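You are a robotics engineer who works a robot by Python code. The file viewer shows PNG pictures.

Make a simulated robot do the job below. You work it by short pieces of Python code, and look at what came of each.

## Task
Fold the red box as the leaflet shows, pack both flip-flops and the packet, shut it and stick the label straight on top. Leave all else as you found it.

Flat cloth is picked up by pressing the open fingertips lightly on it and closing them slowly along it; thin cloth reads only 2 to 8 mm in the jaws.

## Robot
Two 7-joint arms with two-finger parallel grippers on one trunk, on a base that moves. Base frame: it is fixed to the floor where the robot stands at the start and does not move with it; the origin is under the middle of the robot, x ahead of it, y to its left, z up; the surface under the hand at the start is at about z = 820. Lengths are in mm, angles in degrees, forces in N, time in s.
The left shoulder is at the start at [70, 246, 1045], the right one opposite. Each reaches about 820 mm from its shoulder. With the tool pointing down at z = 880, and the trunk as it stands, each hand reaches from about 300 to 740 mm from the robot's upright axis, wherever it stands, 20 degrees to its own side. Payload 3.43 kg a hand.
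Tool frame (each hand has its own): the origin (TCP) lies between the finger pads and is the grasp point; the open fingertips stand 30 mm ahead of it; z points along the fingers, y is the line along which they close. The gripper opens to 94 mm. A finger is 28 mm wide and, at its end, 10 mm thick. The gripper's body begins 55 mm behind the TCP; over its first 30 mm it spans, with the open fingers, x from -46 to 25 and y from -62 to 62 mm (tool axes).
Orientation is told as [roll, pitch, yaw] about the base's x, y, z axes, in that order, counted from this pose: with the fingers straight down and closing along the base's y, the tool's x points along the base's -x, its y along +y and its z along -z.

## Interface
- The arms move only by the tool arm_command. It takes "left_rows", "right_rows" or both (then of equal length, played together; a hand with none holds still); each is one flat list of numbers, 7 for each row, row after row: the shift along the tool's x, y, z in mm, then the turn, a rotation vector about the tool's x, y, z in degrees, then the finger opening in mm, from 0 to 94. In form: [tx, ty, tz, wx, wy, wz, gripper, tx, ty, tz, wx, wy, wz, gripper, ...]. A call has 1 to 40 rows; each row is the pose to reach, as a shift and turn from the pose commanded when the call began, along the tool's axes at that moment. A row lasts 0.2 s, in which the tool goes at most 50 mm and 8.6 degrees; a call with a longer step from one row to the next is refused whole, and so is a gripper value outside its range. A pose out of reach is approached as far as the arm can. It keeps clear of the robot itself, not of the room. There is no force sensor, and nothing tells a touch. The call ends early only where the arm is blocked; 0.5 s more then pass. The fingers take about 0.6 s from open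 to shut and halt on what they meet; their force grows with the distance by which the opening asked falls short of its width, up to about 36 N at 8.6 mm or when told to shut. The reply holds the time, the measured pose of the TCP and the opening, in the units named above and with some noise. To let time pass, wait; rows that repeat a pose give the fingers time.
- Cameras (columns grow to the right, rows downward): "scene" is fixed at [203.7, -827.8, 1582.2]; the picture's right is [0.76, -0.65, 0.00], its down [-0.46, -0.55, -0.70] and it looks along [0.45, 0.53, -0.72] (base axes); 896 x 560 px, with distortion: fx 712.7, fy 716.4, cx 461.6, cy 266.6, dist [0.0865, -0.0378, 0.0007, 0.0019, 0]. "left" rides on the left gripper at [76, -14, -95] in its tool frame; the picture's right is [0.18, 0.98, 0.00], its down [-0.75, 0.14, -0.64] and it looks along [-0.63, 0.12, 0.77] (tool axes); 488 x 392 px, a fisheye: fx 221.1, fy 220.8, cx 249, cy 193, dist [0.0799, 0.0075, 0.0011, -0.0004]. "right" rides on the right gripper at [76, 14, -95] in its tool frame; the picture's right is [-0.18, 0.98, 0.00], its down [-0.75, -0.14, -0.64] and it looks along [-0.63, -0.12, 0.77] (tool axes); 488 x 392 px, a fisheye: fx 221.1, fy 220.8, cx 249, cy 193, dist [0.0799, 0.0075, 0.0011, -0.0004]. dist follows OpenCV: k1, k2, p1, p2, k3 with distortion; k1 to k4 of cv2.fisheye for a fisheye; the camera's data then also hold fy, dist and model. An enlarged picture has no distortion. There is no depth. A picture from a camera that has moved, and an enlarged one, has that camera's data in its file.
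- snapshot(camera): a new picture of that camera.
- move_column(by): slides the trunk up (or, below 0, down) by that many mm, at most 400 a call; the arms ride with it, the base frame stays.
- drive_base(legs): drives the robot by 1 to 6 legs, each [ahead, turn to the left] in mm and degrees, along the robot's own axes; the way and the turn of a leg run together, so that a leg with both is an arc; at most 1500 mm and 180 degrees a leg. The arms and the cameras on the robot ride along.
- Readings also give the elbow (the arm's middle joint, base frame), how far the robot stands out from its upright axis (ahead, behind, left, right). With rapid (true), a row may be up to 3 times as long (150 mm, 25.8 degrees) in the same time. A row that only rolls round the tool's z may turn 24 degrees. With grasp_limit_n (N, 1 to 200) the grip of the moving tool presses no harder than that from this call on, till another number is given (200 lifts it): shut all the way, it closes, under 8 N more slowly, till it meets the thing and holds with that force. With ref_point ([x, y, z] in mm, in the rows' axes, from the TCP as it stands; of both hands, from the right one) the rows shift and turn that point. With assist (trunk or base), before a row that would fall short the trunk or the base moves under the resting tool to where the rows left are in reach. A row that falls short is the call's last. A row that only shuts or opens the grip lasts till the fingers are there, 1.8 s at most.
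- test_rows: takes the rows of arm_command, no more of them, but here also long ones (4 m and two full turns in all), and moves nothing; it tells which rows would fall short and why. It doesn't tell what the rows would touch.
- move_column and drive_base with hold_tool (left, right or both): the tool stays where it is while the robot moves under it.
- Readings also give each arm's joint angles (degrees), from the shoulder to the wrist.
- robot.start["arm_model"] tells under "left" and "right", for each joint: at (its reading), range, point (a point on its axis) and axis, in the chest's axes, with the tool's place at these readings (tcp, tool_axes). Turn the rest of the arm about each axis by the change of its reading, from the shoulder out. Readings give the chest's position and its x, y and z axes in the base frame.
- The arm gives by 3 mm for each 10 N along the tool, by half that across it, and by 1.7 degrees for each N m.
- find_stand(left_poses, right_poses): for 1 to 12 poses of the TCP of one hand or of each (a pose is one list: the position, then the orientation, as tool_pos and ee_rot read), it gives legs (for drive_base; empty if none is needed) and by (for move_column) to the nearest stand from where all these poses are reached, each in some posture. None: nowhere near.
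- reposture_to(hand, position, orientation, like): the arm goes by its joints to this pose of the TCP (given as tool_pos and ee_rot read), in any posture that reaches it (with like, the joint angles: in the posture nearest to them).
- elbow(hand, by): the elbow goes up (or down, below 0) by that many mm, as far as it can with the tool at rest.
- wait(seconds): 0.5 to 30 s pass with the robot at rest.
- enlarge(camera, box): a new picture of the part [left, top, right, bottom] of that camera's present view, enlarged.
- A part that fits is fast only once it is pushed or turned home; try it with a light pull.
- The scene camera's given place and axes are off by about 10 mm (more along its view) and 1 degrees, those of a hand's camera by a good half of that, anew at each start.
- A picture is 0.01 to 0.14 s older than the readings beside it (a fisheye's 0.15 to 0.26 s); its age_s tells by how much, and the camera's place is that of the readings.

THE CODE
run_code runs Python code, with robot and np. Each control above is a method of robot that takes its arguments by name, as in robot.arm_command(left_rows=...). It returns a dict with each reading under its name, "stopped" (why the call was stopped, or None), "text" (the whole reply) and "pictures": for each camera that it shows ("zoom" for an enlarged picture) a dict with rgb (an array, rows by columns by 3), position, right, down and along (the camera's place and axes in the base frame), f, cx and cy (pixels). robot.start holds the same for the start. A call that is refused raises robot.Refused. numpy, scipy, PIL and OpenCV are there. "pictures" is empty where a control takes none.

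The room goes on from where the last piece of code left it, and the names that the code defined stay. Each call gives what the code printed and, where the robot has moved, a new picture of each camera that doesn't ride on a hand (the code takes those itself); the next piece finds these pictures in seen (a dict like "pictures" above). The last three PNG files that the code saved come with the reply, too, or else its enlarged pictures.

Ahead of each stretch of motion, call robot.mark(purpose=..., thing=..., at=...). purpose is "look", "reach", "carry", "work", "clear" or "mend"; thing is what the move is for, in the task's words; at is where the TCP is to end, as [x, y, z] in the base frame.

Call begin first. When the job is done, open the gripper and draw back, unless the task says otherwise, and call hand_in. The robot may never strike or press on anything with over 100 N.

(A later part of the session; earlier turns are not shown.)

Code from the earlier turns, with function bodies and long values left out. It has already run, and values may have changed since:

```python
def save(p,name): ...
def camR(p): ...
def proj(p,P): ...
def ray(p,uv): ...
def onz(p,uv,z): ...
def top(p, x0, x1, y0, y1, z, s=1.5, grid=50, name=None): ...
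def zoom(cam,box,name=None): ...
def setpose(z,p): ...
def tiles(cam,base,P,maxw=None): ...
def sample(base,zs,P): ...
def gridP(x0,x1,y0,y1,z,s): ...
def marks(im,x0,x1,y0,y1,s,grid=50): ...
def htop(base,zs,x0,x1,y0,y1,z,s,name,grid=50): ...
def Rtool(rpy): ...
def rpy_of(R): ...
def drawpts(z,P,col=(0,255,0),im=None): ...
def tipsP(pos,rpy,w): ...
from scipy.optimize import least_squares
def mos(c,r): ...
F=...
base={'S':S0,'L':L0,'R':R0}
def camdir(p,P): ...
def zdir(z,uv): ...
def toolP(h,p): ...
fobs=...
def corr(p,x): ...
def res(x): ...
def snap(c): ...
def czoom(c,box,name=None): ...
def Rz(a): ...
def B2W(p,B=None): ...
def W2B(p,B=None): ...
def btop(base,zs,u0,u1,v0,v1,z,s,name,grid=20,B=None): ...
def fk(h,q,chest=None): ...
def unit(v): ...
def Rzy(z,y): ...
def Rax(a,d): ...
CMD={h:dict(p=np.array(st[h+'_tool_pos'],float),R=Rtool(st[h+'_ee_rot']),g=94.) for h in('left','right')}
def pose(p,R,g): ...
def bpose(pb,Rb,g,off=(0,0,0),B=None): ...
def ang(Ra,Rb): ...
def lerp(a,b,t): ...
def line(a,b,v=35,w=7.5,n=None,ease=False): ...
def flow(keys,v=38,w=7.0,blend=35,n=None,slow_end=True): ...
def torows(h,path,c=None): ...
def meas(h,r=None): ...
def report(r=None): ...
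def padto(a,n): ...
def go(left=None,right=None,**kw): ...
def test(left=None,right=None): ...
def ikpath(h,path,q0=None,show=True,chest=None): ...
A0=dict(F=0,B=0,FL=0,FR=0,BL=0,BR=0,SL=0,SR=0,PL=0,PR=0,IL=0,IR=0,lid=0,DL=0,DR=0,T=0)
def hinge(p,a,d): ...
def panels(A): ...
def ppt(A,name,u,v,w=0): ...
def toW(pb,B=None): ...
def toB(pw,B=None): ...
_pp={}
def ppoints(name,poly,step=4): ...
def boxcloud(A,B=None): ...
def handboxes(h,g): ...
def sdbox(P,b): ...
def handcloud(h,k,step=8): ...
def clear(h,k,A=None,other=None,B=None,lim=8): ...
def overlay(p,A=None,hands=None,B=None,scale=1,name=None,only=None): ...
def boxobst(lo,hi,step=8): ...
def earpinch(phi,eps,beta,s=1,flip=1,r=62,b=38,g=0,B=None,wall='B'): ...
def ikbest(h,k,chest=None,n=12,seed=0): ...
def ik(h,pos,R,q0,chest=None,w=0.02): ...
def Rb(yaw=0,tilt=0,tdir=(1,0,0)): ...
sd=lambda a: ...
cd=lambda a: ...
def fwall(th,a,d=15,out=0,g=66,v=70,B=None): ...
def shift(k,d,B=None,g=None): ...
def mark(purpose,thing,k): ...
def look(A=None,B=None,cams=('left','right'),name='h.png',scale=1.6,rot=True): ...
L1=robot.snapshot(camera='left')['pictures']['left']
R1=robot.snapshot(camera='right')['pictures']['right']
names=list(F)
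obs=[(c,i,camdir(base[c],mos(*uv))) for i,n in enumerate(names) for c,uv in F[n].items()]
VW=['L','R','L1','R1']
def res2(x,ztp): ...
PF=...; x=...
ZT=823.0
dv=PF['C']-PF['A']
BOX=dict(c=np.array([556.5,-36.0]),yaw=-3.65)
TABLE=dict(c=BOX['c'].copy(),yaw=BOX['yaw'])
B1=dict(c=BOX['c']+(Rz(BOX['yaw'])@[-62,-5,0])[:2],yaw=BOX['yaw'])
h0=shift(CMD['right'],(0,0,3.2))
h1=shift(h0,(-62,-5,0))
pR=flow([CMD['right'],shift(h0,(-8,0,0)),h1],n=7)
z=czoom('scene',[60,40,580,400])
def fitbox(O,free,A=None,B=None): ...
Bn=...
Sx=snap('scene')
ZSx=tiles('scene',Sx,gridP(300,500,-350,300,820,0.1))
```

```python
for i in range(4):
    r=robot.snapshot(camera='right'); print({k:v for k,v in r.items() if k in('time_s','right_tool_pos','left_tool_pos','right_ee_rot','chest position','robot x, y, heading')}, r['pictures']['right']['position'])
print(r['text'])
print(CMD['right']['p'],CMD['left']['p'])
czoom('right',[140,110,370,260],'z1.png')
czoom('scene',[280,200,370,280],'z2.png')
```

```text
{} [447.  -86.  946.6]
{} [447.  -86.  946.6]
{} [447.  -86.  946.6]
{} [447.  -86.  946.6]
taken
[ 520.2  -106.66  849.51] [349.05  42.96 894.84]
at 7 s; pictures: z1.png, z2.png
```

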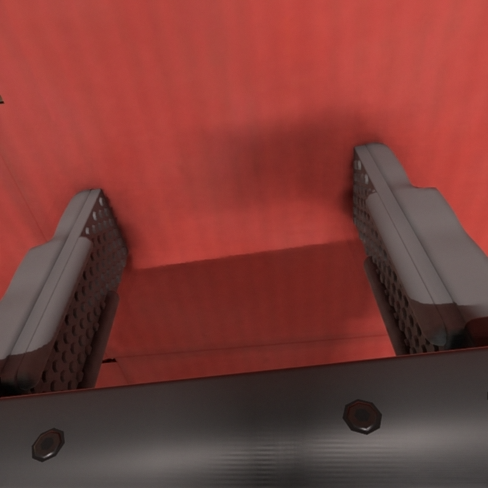

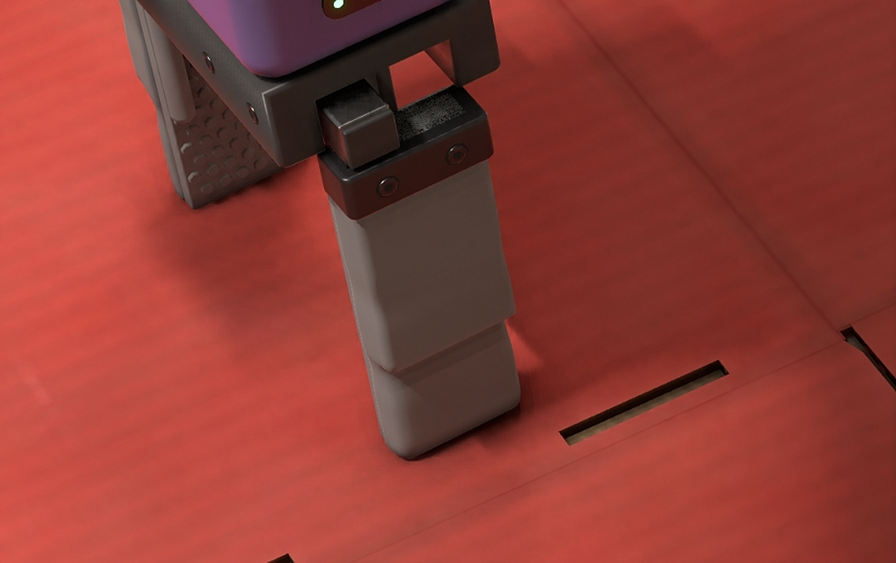

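```python
BOX=Bn
B1=dict(c=B2W([-68,0,0],TABLE)[:2],yaw=-3.65)
def carry(k,Ba,Bb):
    return pose(B2W(W2B(k['p'],Ba),Bb),Rz(Bb['yaw']-Ba['yaw'])@k['R'],k['g'])
h0=shift(CMD['right'],(0,0,-3.2)); h1=shift(carry(h0,BOX,B1),(-2.5,0,0))
print(h1['p']-h0['p'])
pR=[h0]+line(h0,h1,n=6,ease=True)
mark('work','red box',h1)
r=go(right=pR)
z=czoom('scene',[60,40,580,400]); overlay(z,A0,B=B1,scale=1.6,name='z1.png')
P1=look(A0,B=B1)
```

```text
[-30.13   4.02   0.  ]
t 8.7 stopped: None chest [0.3, -0.1, 1044.8]
  left pos [349.6  41.5 895.1] err(box axes) [ 0.71 -1.39  0.26] rot err [-0.    0.   -0.05] g 65.9 q [152  13  53 139 -72 -54  34]
  right pos [ 494.2 -101.2  852.7] err(box axes) [3.95 1.89 6.39] rot err [-0.07 -0.31 -0.36] g 80.5 q [140   4  26 100 -12 -55  53]
at 9 s; pictures: scene, z1.png, h.png
```

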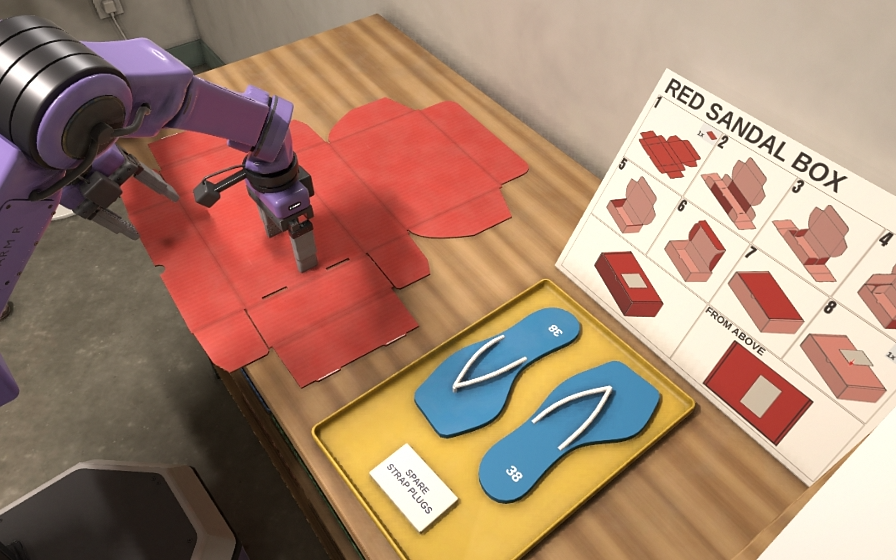

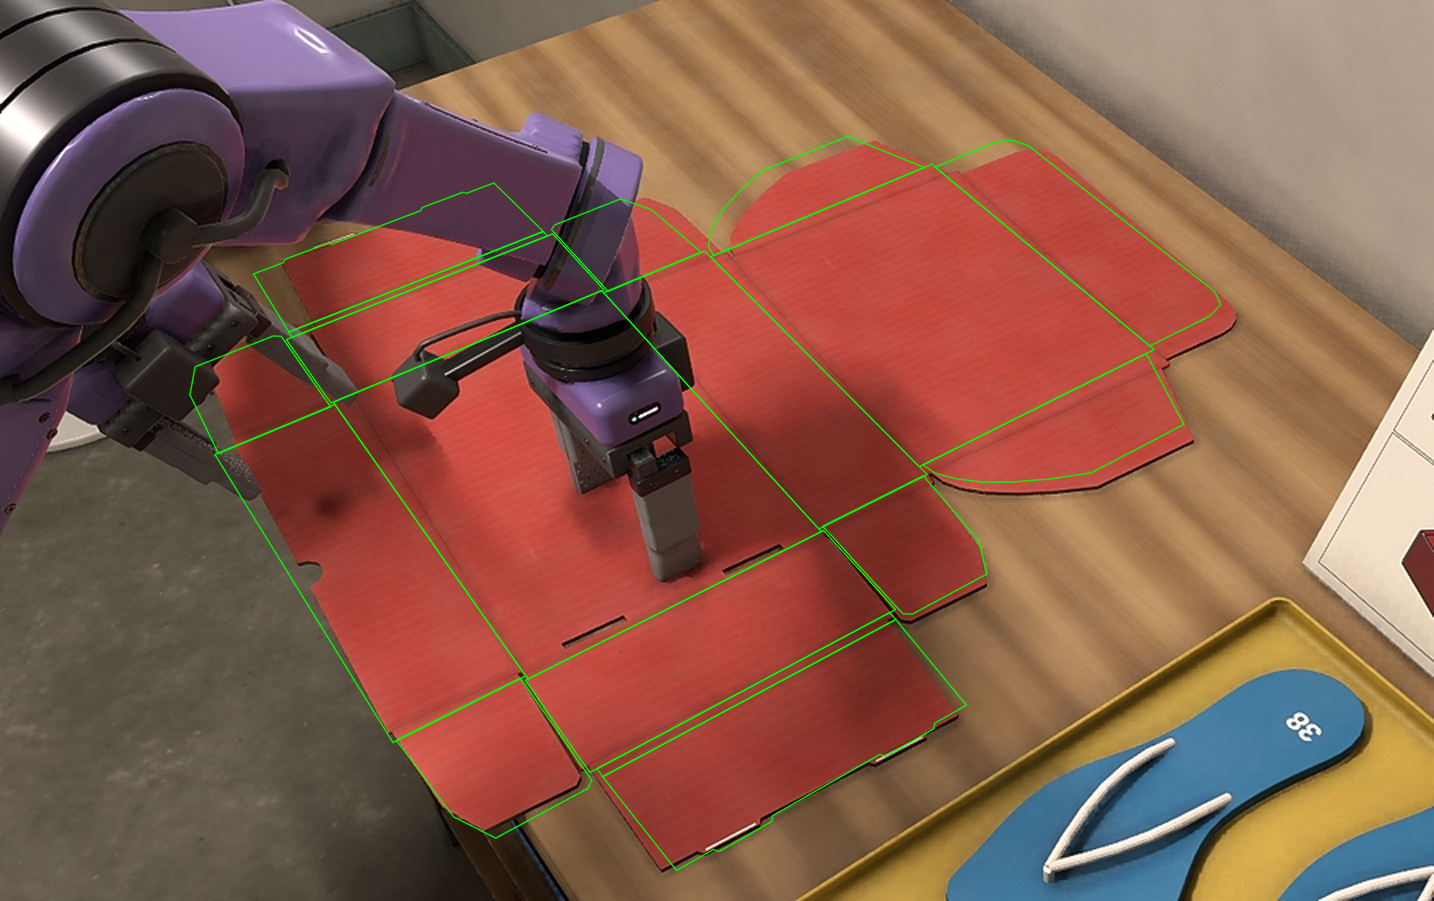

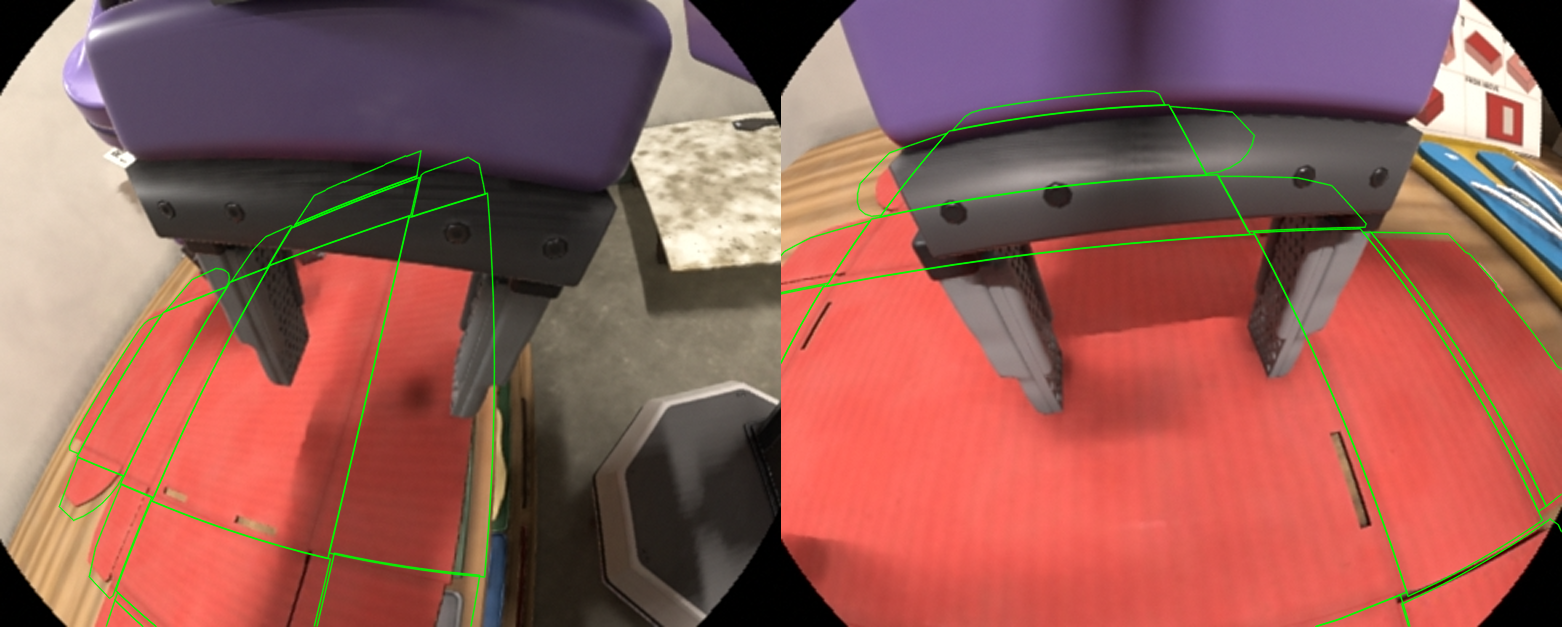

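```python
_,Bn=fitbox([(z,1.6,(662,868),'IR',(-86.5,-294.5)),(z,1.6,(958,715),'IR',(86.5,-294.5)),(z,1.6,(1192,440),'DR',(318,-193.5)),(z,1.6,(393,731),'F',(-166.5,-136)),(z,1.6,(874,141),'DL',(318,193.5)),(z,1.6,(283,262),'IL',(-86.5,294.5))],['x','y','yaw'])
print(Bn, W2B(B2W([[-167,136,0],[-167,70,0],[-167,-136,0]],Bn),TABLE))
BOX=Bn
Lx=snap('left'); ZLx=tiles('left',Lx,B2W(gridP(-180,100,0,240,823,0.1)))
btop(Lx,ZLx,-200,120,-40,300,ZT,3,'t1.png')
```

```text
{'x': np.float64(495.2), 'y': np.float64(-32.4), 'yaw': np.float64(-6.2)} res [1.68 0.98 2.32 1.93 2.37 2.16]
{'c': array([495.16, -32.38]), 'yaw': np.float64(-6.18481506845759)} [[-222.27  142.96    0.  ]
 [-225.19   77.03    0.  ]
 [-234.3  -128.77    0.  ]]
at 9 s; pictures: t1.png
```

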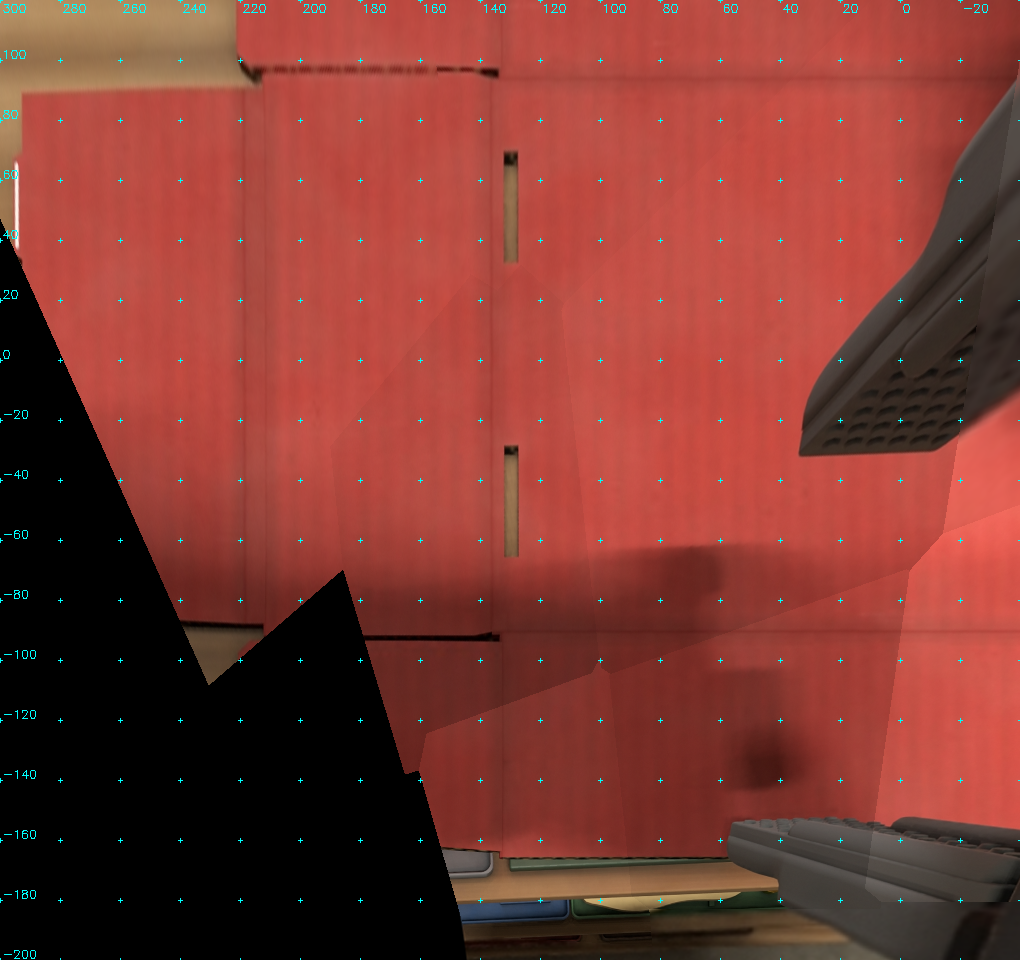

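```python
_panels=panels; KS=0.9958
def panels(A):
    out={}
    for n,(T,poly) in _panels(A).items():
        T=T.copy(); T[:3,3]*=KS; out[n]=(T,[(u*KS,v*KS) for u,v in poly])
    return out
_pp.clear()
def fwall(th,a,d=15,out=0,g=66,v=70,B=None):
    R=Rb(-90,a,(1,0,0))
    if th+a<=90:
        C=np.array([-91.6-74.6*cd(th)-3*sd(th),v,74.6*sd(th)-3*cd(th)]); E=C+d*R[:,2]
    else:
        r=74.6-d; E=np.array([-91.6-r*cd(th)-3*sd(th),v,r*sd(th)-3*cd(th)])
    return bpose(E-out*R[:,1],R,g,off=(0,-g/2,30),B=B)
BOX=dict(c=BOX['c']+np.array([0.5,-1.0]),yaw=-6.2)
app=flow([CMD['left'],fwall(0,28,d=-14,out=7),fwall(0,28,d=18,out=4)],n=6,blend=12)
ths=[(0,28),(6,28),(14,28),(24,28),(35,27),(46,24),(57,21),(68,17),(79,12),(90,8),(99,5),(106,3),(112,2)]
sweep=[fwall(th,a) for th,a in ths]
hR=shift(CMD['right'],(3,1.5,1))
for k in app: print(clear('left',k,{},other=hR,lim=5))
for k,(th,a) in zip(sweep,ths): print(th,clear('left',k,{'F':th},other=hR,lim=5))
mark('work','front wall of the red box',sweep[-1])
r=go(left=app+sweep,right=[hR])
z=czoom('scene',[60,40,580,400]); overlay(z,{'F':112},scale=1.6,name='z1.png')
P1=look({'F':112})
```

```text
[]
[]
[]
[(4.9, 'tip-', 'F')]
[(3.9, 'tip-', 'F')]
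[(3.3, 'tip-', 'F')]
0 [(-0.7, 'tip-', 'F')]
6 [(-0.6, 'tip-', 'F')]
14 [(-0.4, 'tip-', 'F')]
24 [(-0.2, 'tip-', 'F')]
35 [(-0.0, 'tip-', 'F')]
46 [(0.1, 'tip-', 'F')]
57 [(0.1, 'tip-', 'F')]
68 [(0.2, 'tip-', 'F')]
79 [(0.2, 'tip-', 'F')]
90 [(0.4, 'tip-', 'F')]
99 [(0.4, 'tip-', 'F')]
106 [(0.4, 'tip-', 'F')]
112 [(0.4, 'tip-', 'F')]
t 13.3 stopped: None chest [-1.7, 0.6, 1044.8]
  left pos [464.1  41.2 910.4] err(box axes) [ 0.69  0.73 -0.12] rot err [ 0.   0.2 -0.1] g 66.7 q [131  17  54 101 -32 -77 -11]
  right pos [ 494.5 -101.1  852.4] err(box axes) [1.24 0.5  5.09] rot err [-0.06 -0.41 -0.36] g 81.0 q [140   3  26 100 -12 -55  53]
at 13 s; pictures: scene, z1.png, h.png
```

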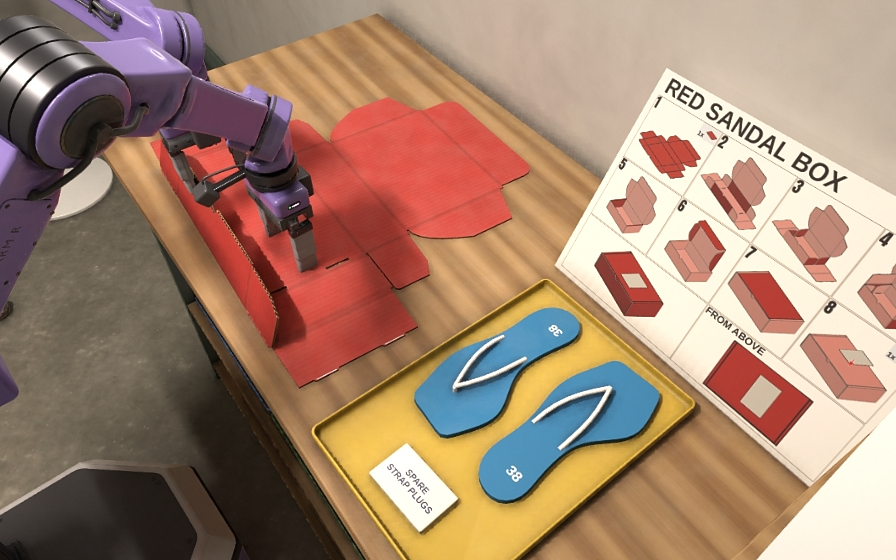

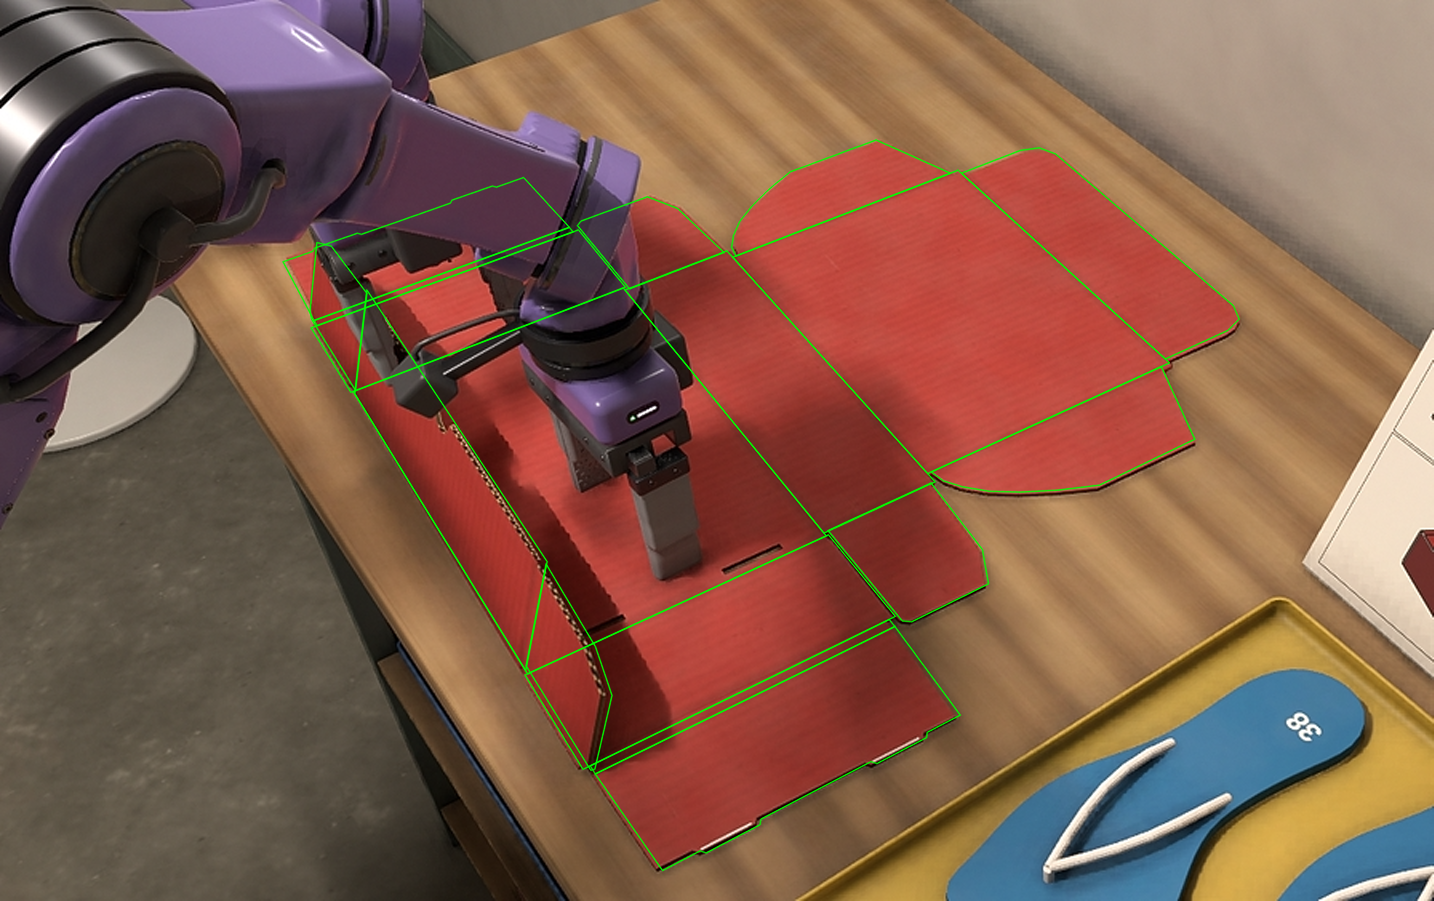

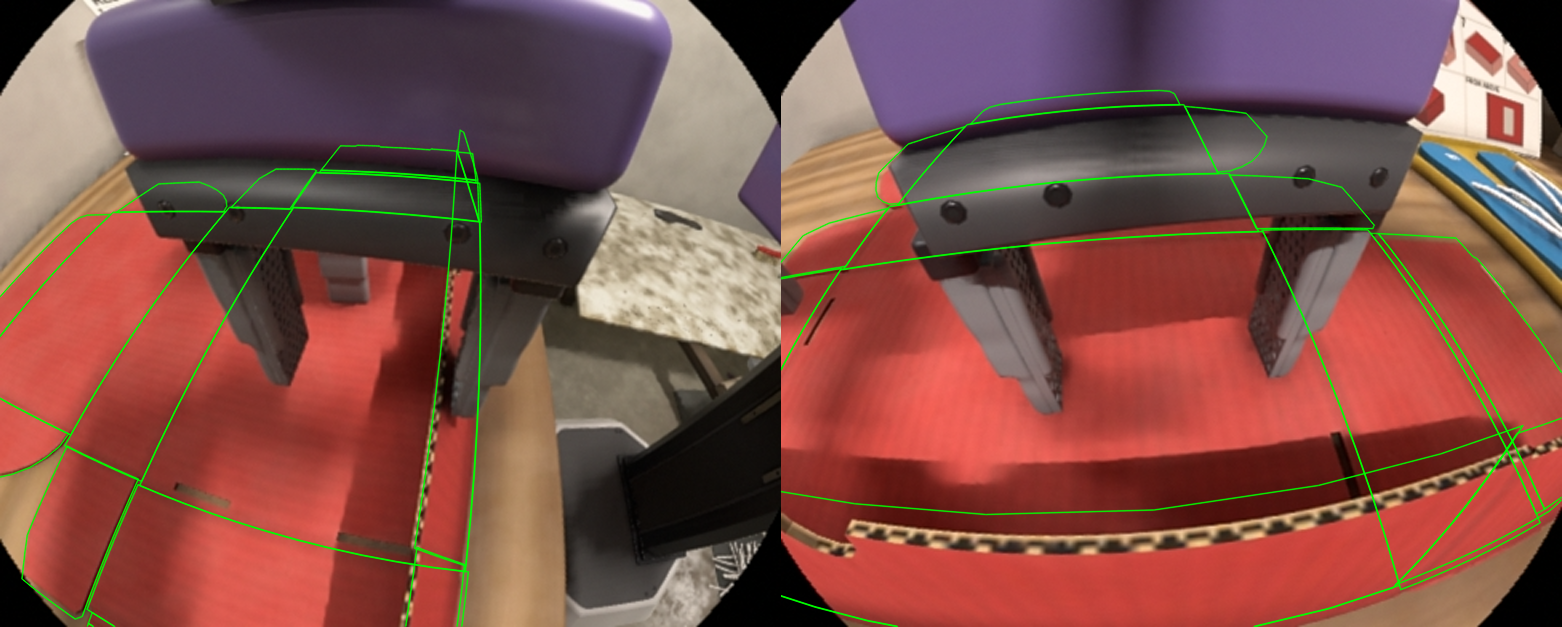

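```python
pL=[fwall(th,2) for th in(104,94,84,78)]
mark('clear','front wall of the red box',pL[-1])
r=go(left=pL)
z=czoom('scene',[60,40,580,400]); overlay(z,{'F':90},scale=1.6,name='z1.png')
P1=look({'F':90})
```

```text
t 14.8 stopped: None chest [-1.3, 0.3, 1044.8]
  left pos [426.7  45.3 911.4] err(box axes) [ 0.54  0.77 -0.09] rot err [-0.3 -0.2  0. ] g 66.2 q [135  20  54 110 -33 -74  -8]
  right pos [ 494.5 -101.1  852.4] err(box axes) [1.24 0.5  5.09] rot err [-0.06 -0.41 -0.36] g 81.0 q [140   3  26 100 -12 -55  53]
at 15 s; pictures: scene, z1.png, h.png
```

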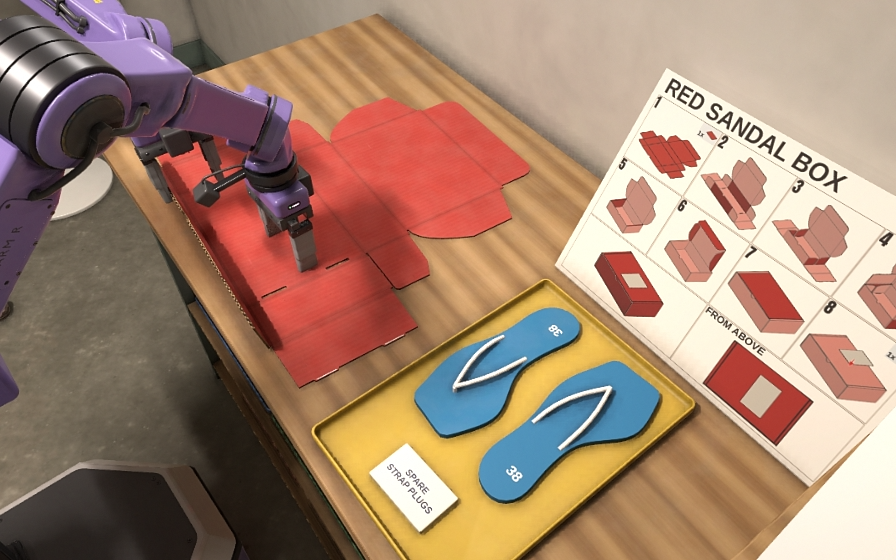

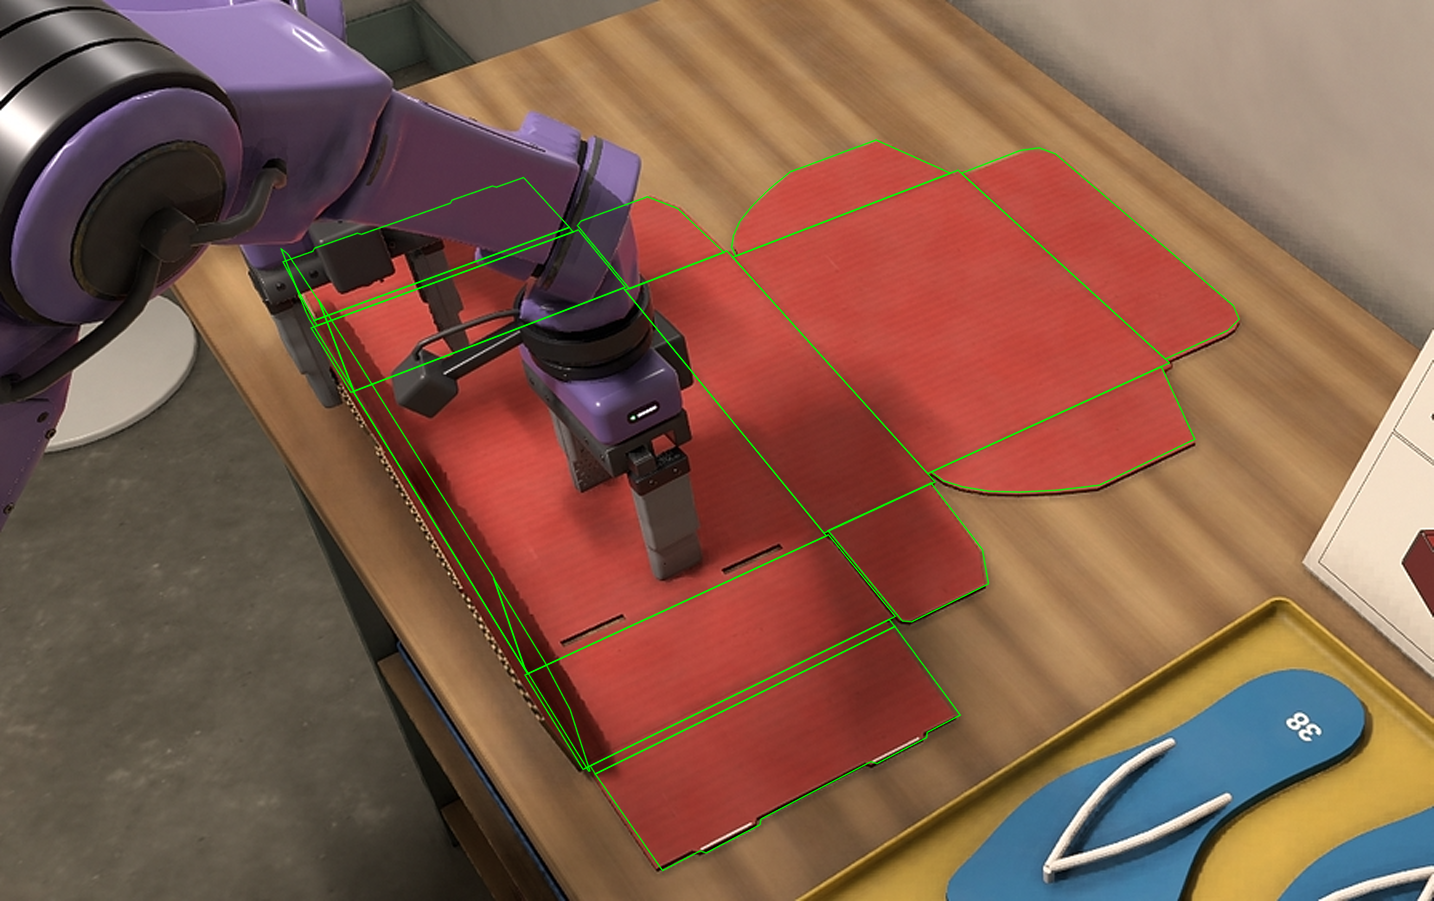

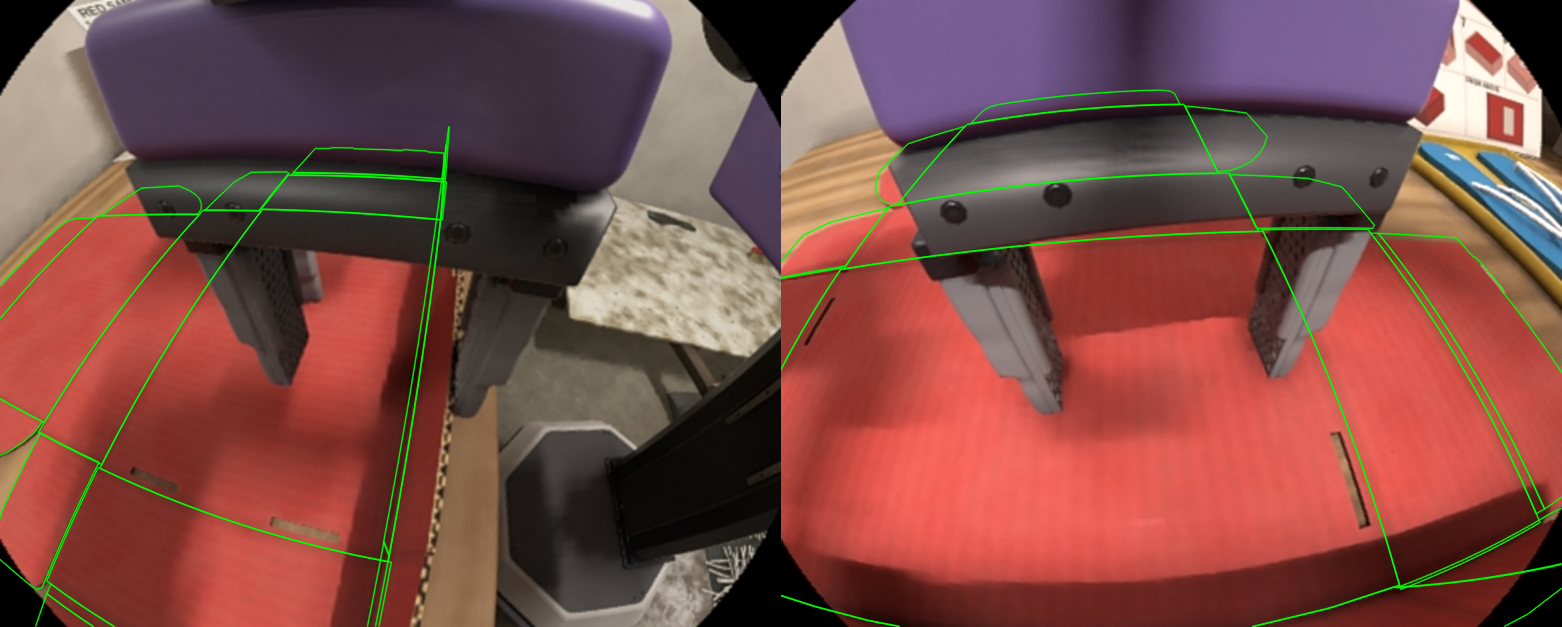

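```python
pL=[fwall(th,2,d=20) for th in(68,56,46)]
mark('clear','front wall of the red box',pL[-1])
r=go(left=pL)
z=czoom('scene',[130,120,330,370]); overlay(z,{'F':60},scale=1.6,name='z1.png')
P1=look({'F':60})
```

```text
t 16.6 stopped: None chest [-1.3, 0.3, 1044.5]
  left pos [390.6  46.3 886.1] err(box axes) [-0.1  -2.13  0.38] rot err [-0.4  0.1  0.1] g 66.1 q [136  20  53 118 -38 -68  -3]
  right pos [ 494.5 -101.1  852.4] err(box axes) [1.24 0.5  5.09] rot err [-0.06 -0.41 -0.36] g 81.0 q [140   3  26 100 -12 -55  53]
at 17 s; pictures: scene, z1.png, h.png
```

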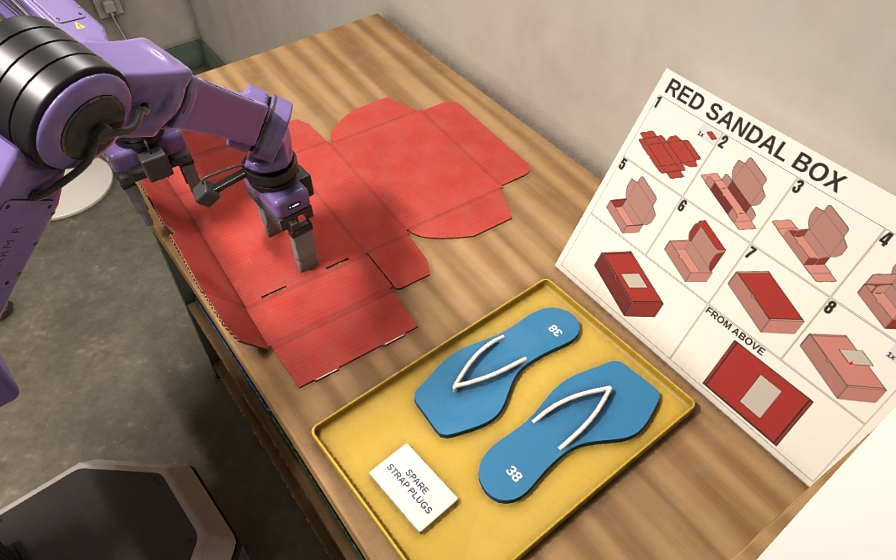

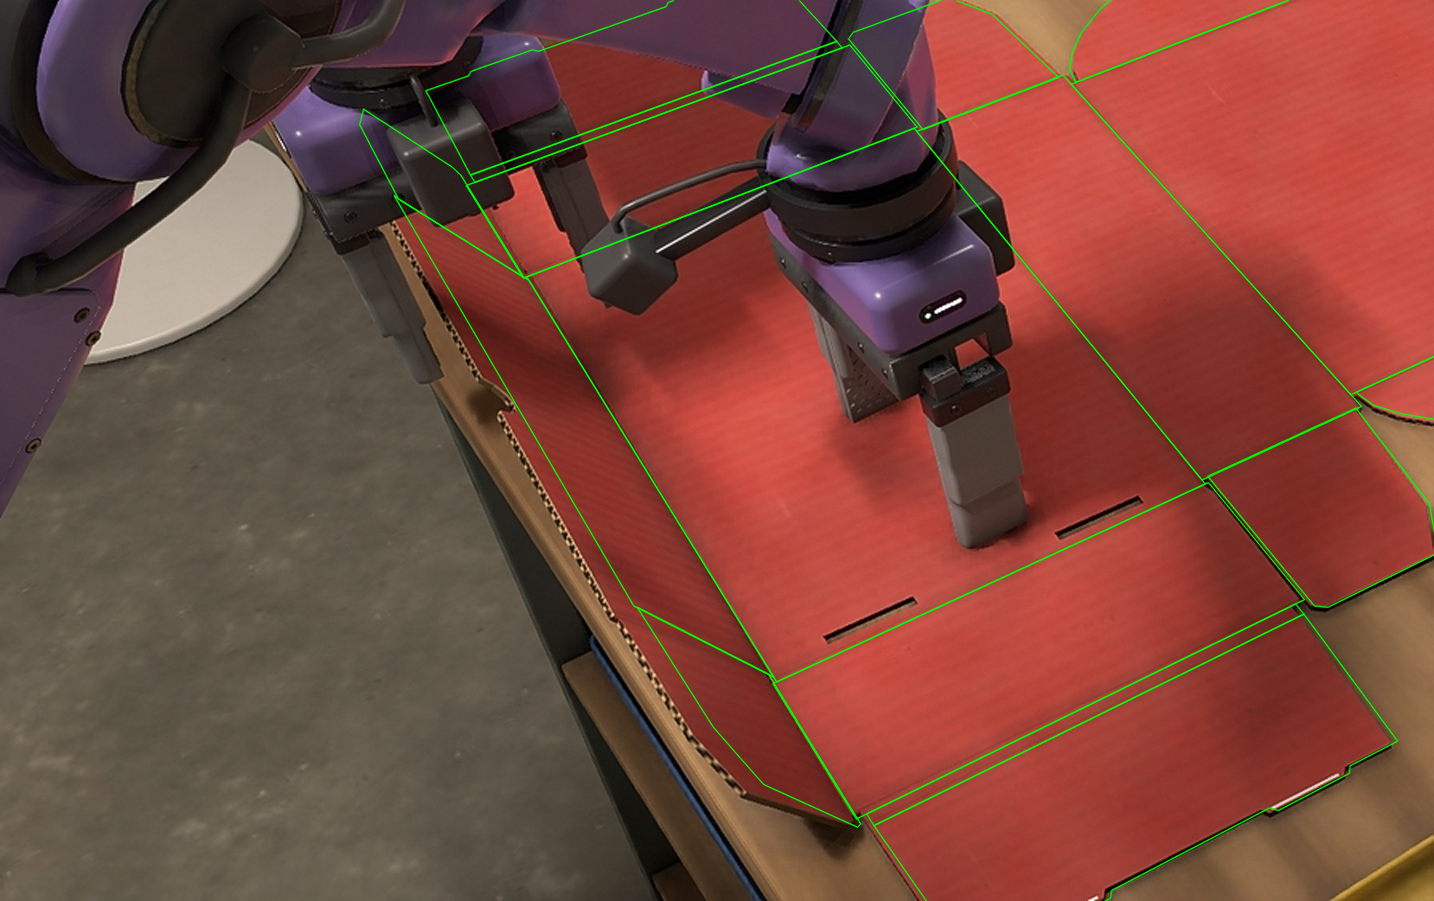

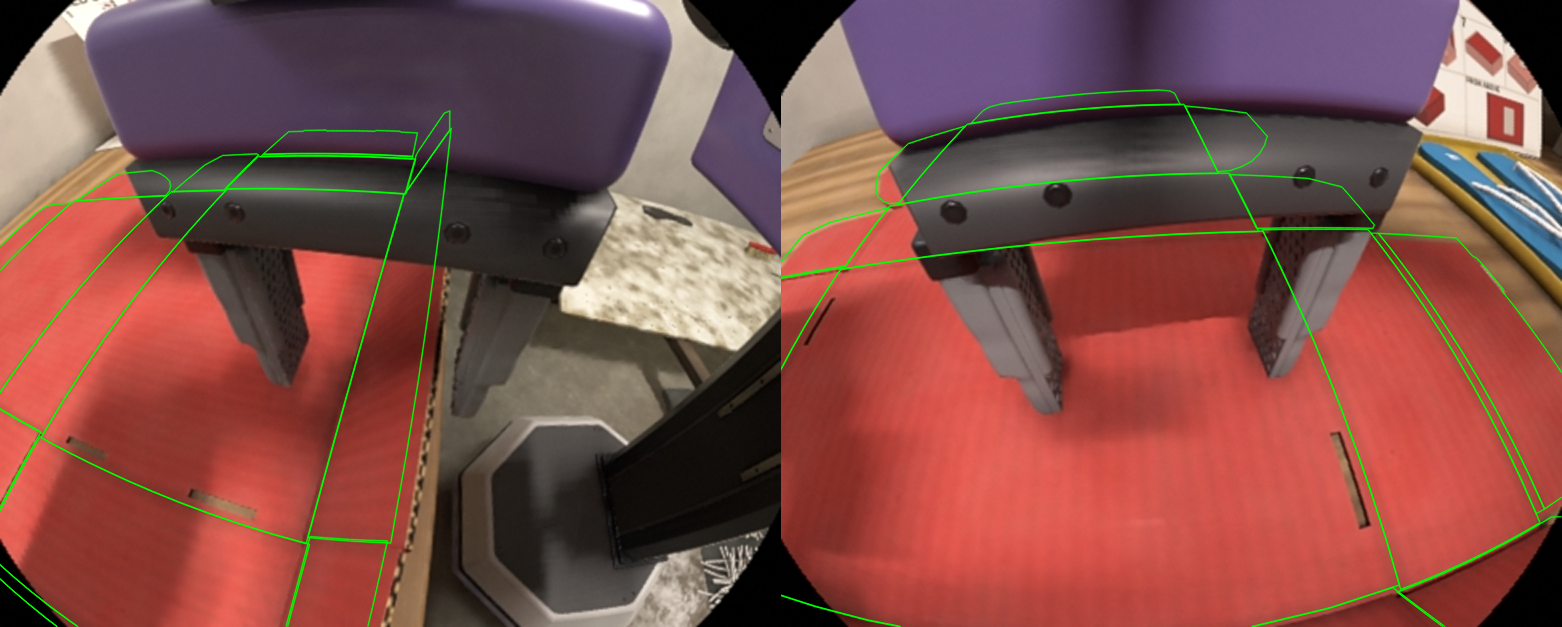

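```python
fitbox([(z,1.6,(745,792),'FR',(-148.9,-222.5,0)),(z,1.6,(618,620),'F',(-166.2,-135.5,0))],['F'],A={'F':55})
pL=[fwall(th,2) for th in(56,70,85,100,114,127,138,146,150)]
for k,th in zip(pL,(56,70,85,100,114,127,138,146,150)): print(th,clear('left',k,{'F':th},other=CMD['right'],lim=5),clear('right',CMD['right'],{'F':th},lim=12)[4:])
mark('work','front wall of the red box',pL[-1])
r=go(left=pL)
z=czoom('scene',[130,120,330,370]); overlay(z,{'F':150},scale=1.6,name='z1.png')
P1=look({'F':150})
```

```text
{'F': np.float64(54.0)} res [2.46 0.57]
56 [(-0.1, 'tip-', 'F')] []
70 [(0.1, 'tip-', 'F')] []
85 [(0.2, 'tip-', 'F')] []
100 [(0.4, 'tip-', 'F')] []
114 [(0.4, 'tip-', 'F')] []
127 [(0.4, 'tip-', 'F')] []
138 [(0.4, 'tip-', 'F')] []
146 [(0.4, 'tip-', 'F')] []
150 [(0.4, 'tip-', 'F')] [(10.1, 'mid+', 'F')]
t 18.9 stopped: None chest [-2.7, 0.0, 1046.2]
  left pos [491.3  35.1 892. ] err(box axes) [-2.18 -2.39  5.47] rot err [-0.4  0.6 -0. ] g 66.6 q [126  14  53  94 -33 -77 -14]
  right pos [ 494.2 -101.   852.4] err(box axes) [0.93 0.57 5.09] rot err [ 0.05 -0.5  -0.16] g 81.0 q [140   3  26 100 -12 -55  53]
at 19 s; pictures: scene, z1.png, h.png
```

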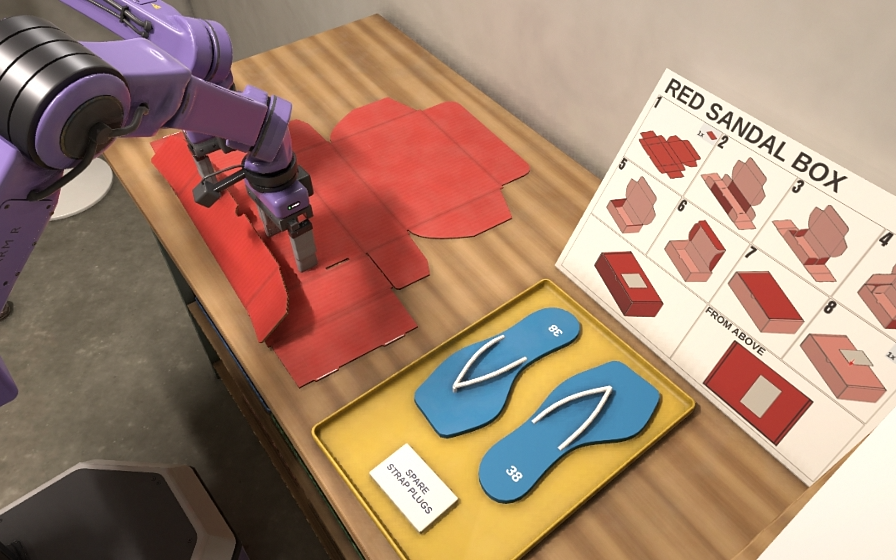

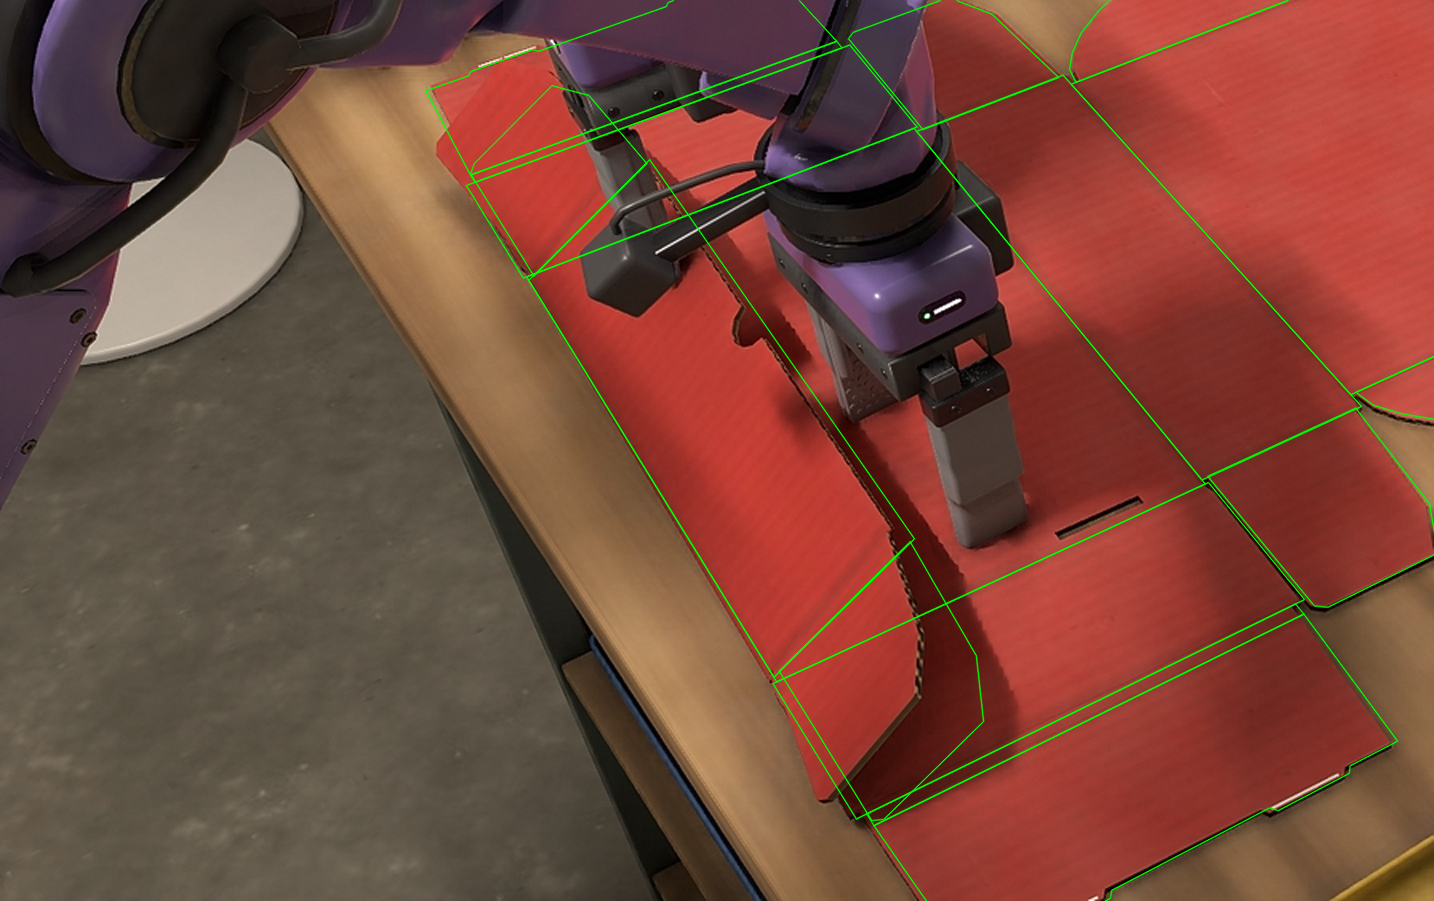

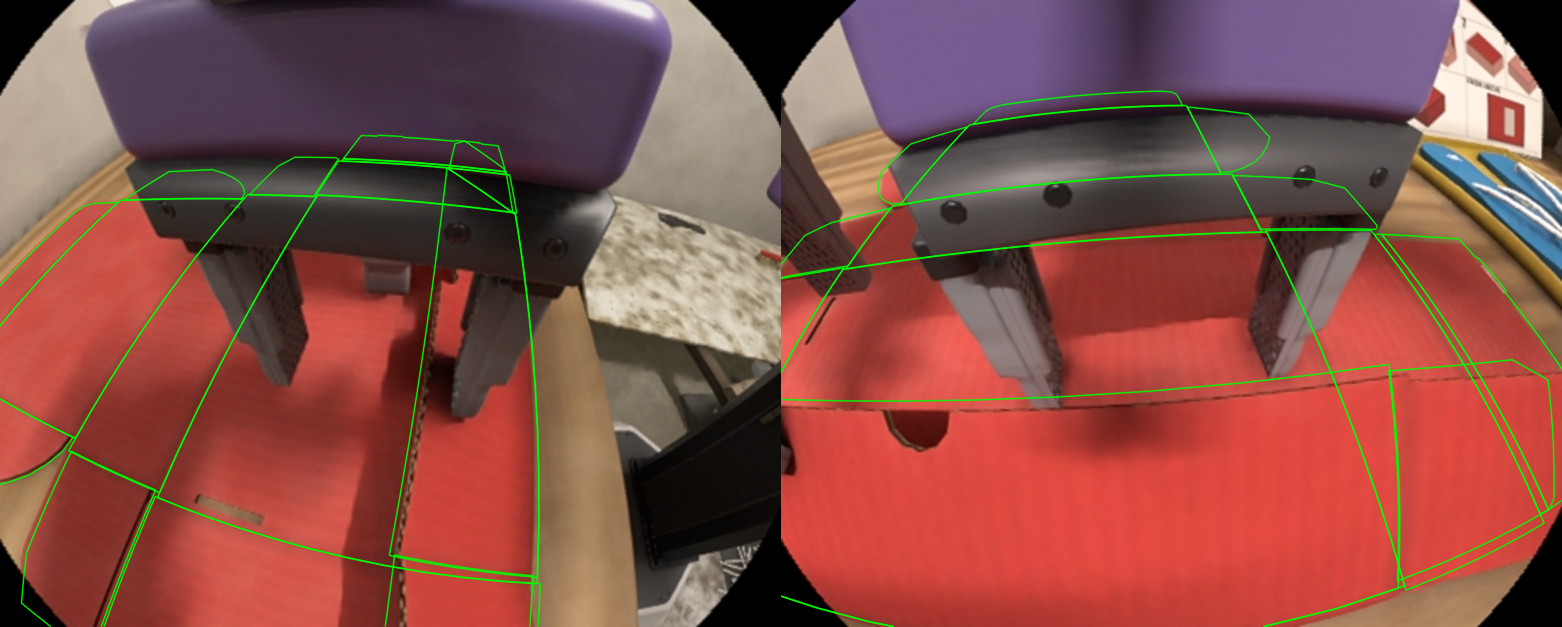

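```python
fitbox([(z,1.6,(917,697),'FR',(-148.9,-222.5,-3)),(z,1.6,(888,533),'F',(-166.2,-135.5,-3)),(z,1.6,(822,800),'FR',(-97,-221,-3))],['F','FR'],A={'F':140,'FR':-15})
pL=[fwall(th,2,d=17) for th in(138,122,104,86,72,64)]
mark('clear','front wall of the red box',pL[-1])
r=go(left=pL)
z=czoom('scene',[130,120,330,370]); overlay(z,{'F':80},scale=1.6,name='z1.png')
P1=look({'F':80})
```

```text
{'F': np.float64(141.9), 'FR': np.float64(-13.9)} res [1.38 2.3  0.94]
t 21.1 stopped: None chest [-1.8, 0.2, 1044.9]
  left pos [410.5  45.2 904.6] err(box axes) [ 1.33 -1.08  1.72] rot err [ 0.  -0.2  0.1] g 66.0 q [136  20  53 114 -35 -72  -6]
  right pos [ 494.3 -101.   852.4] err(box axes) [1.03 0.58 5.09] rot err [ 0.02 -0.2  -0.06] g 81.0 q [140   3  26 100 -12 -55  53]
at 21 s; pictures: scene, z1.png, h.png
```

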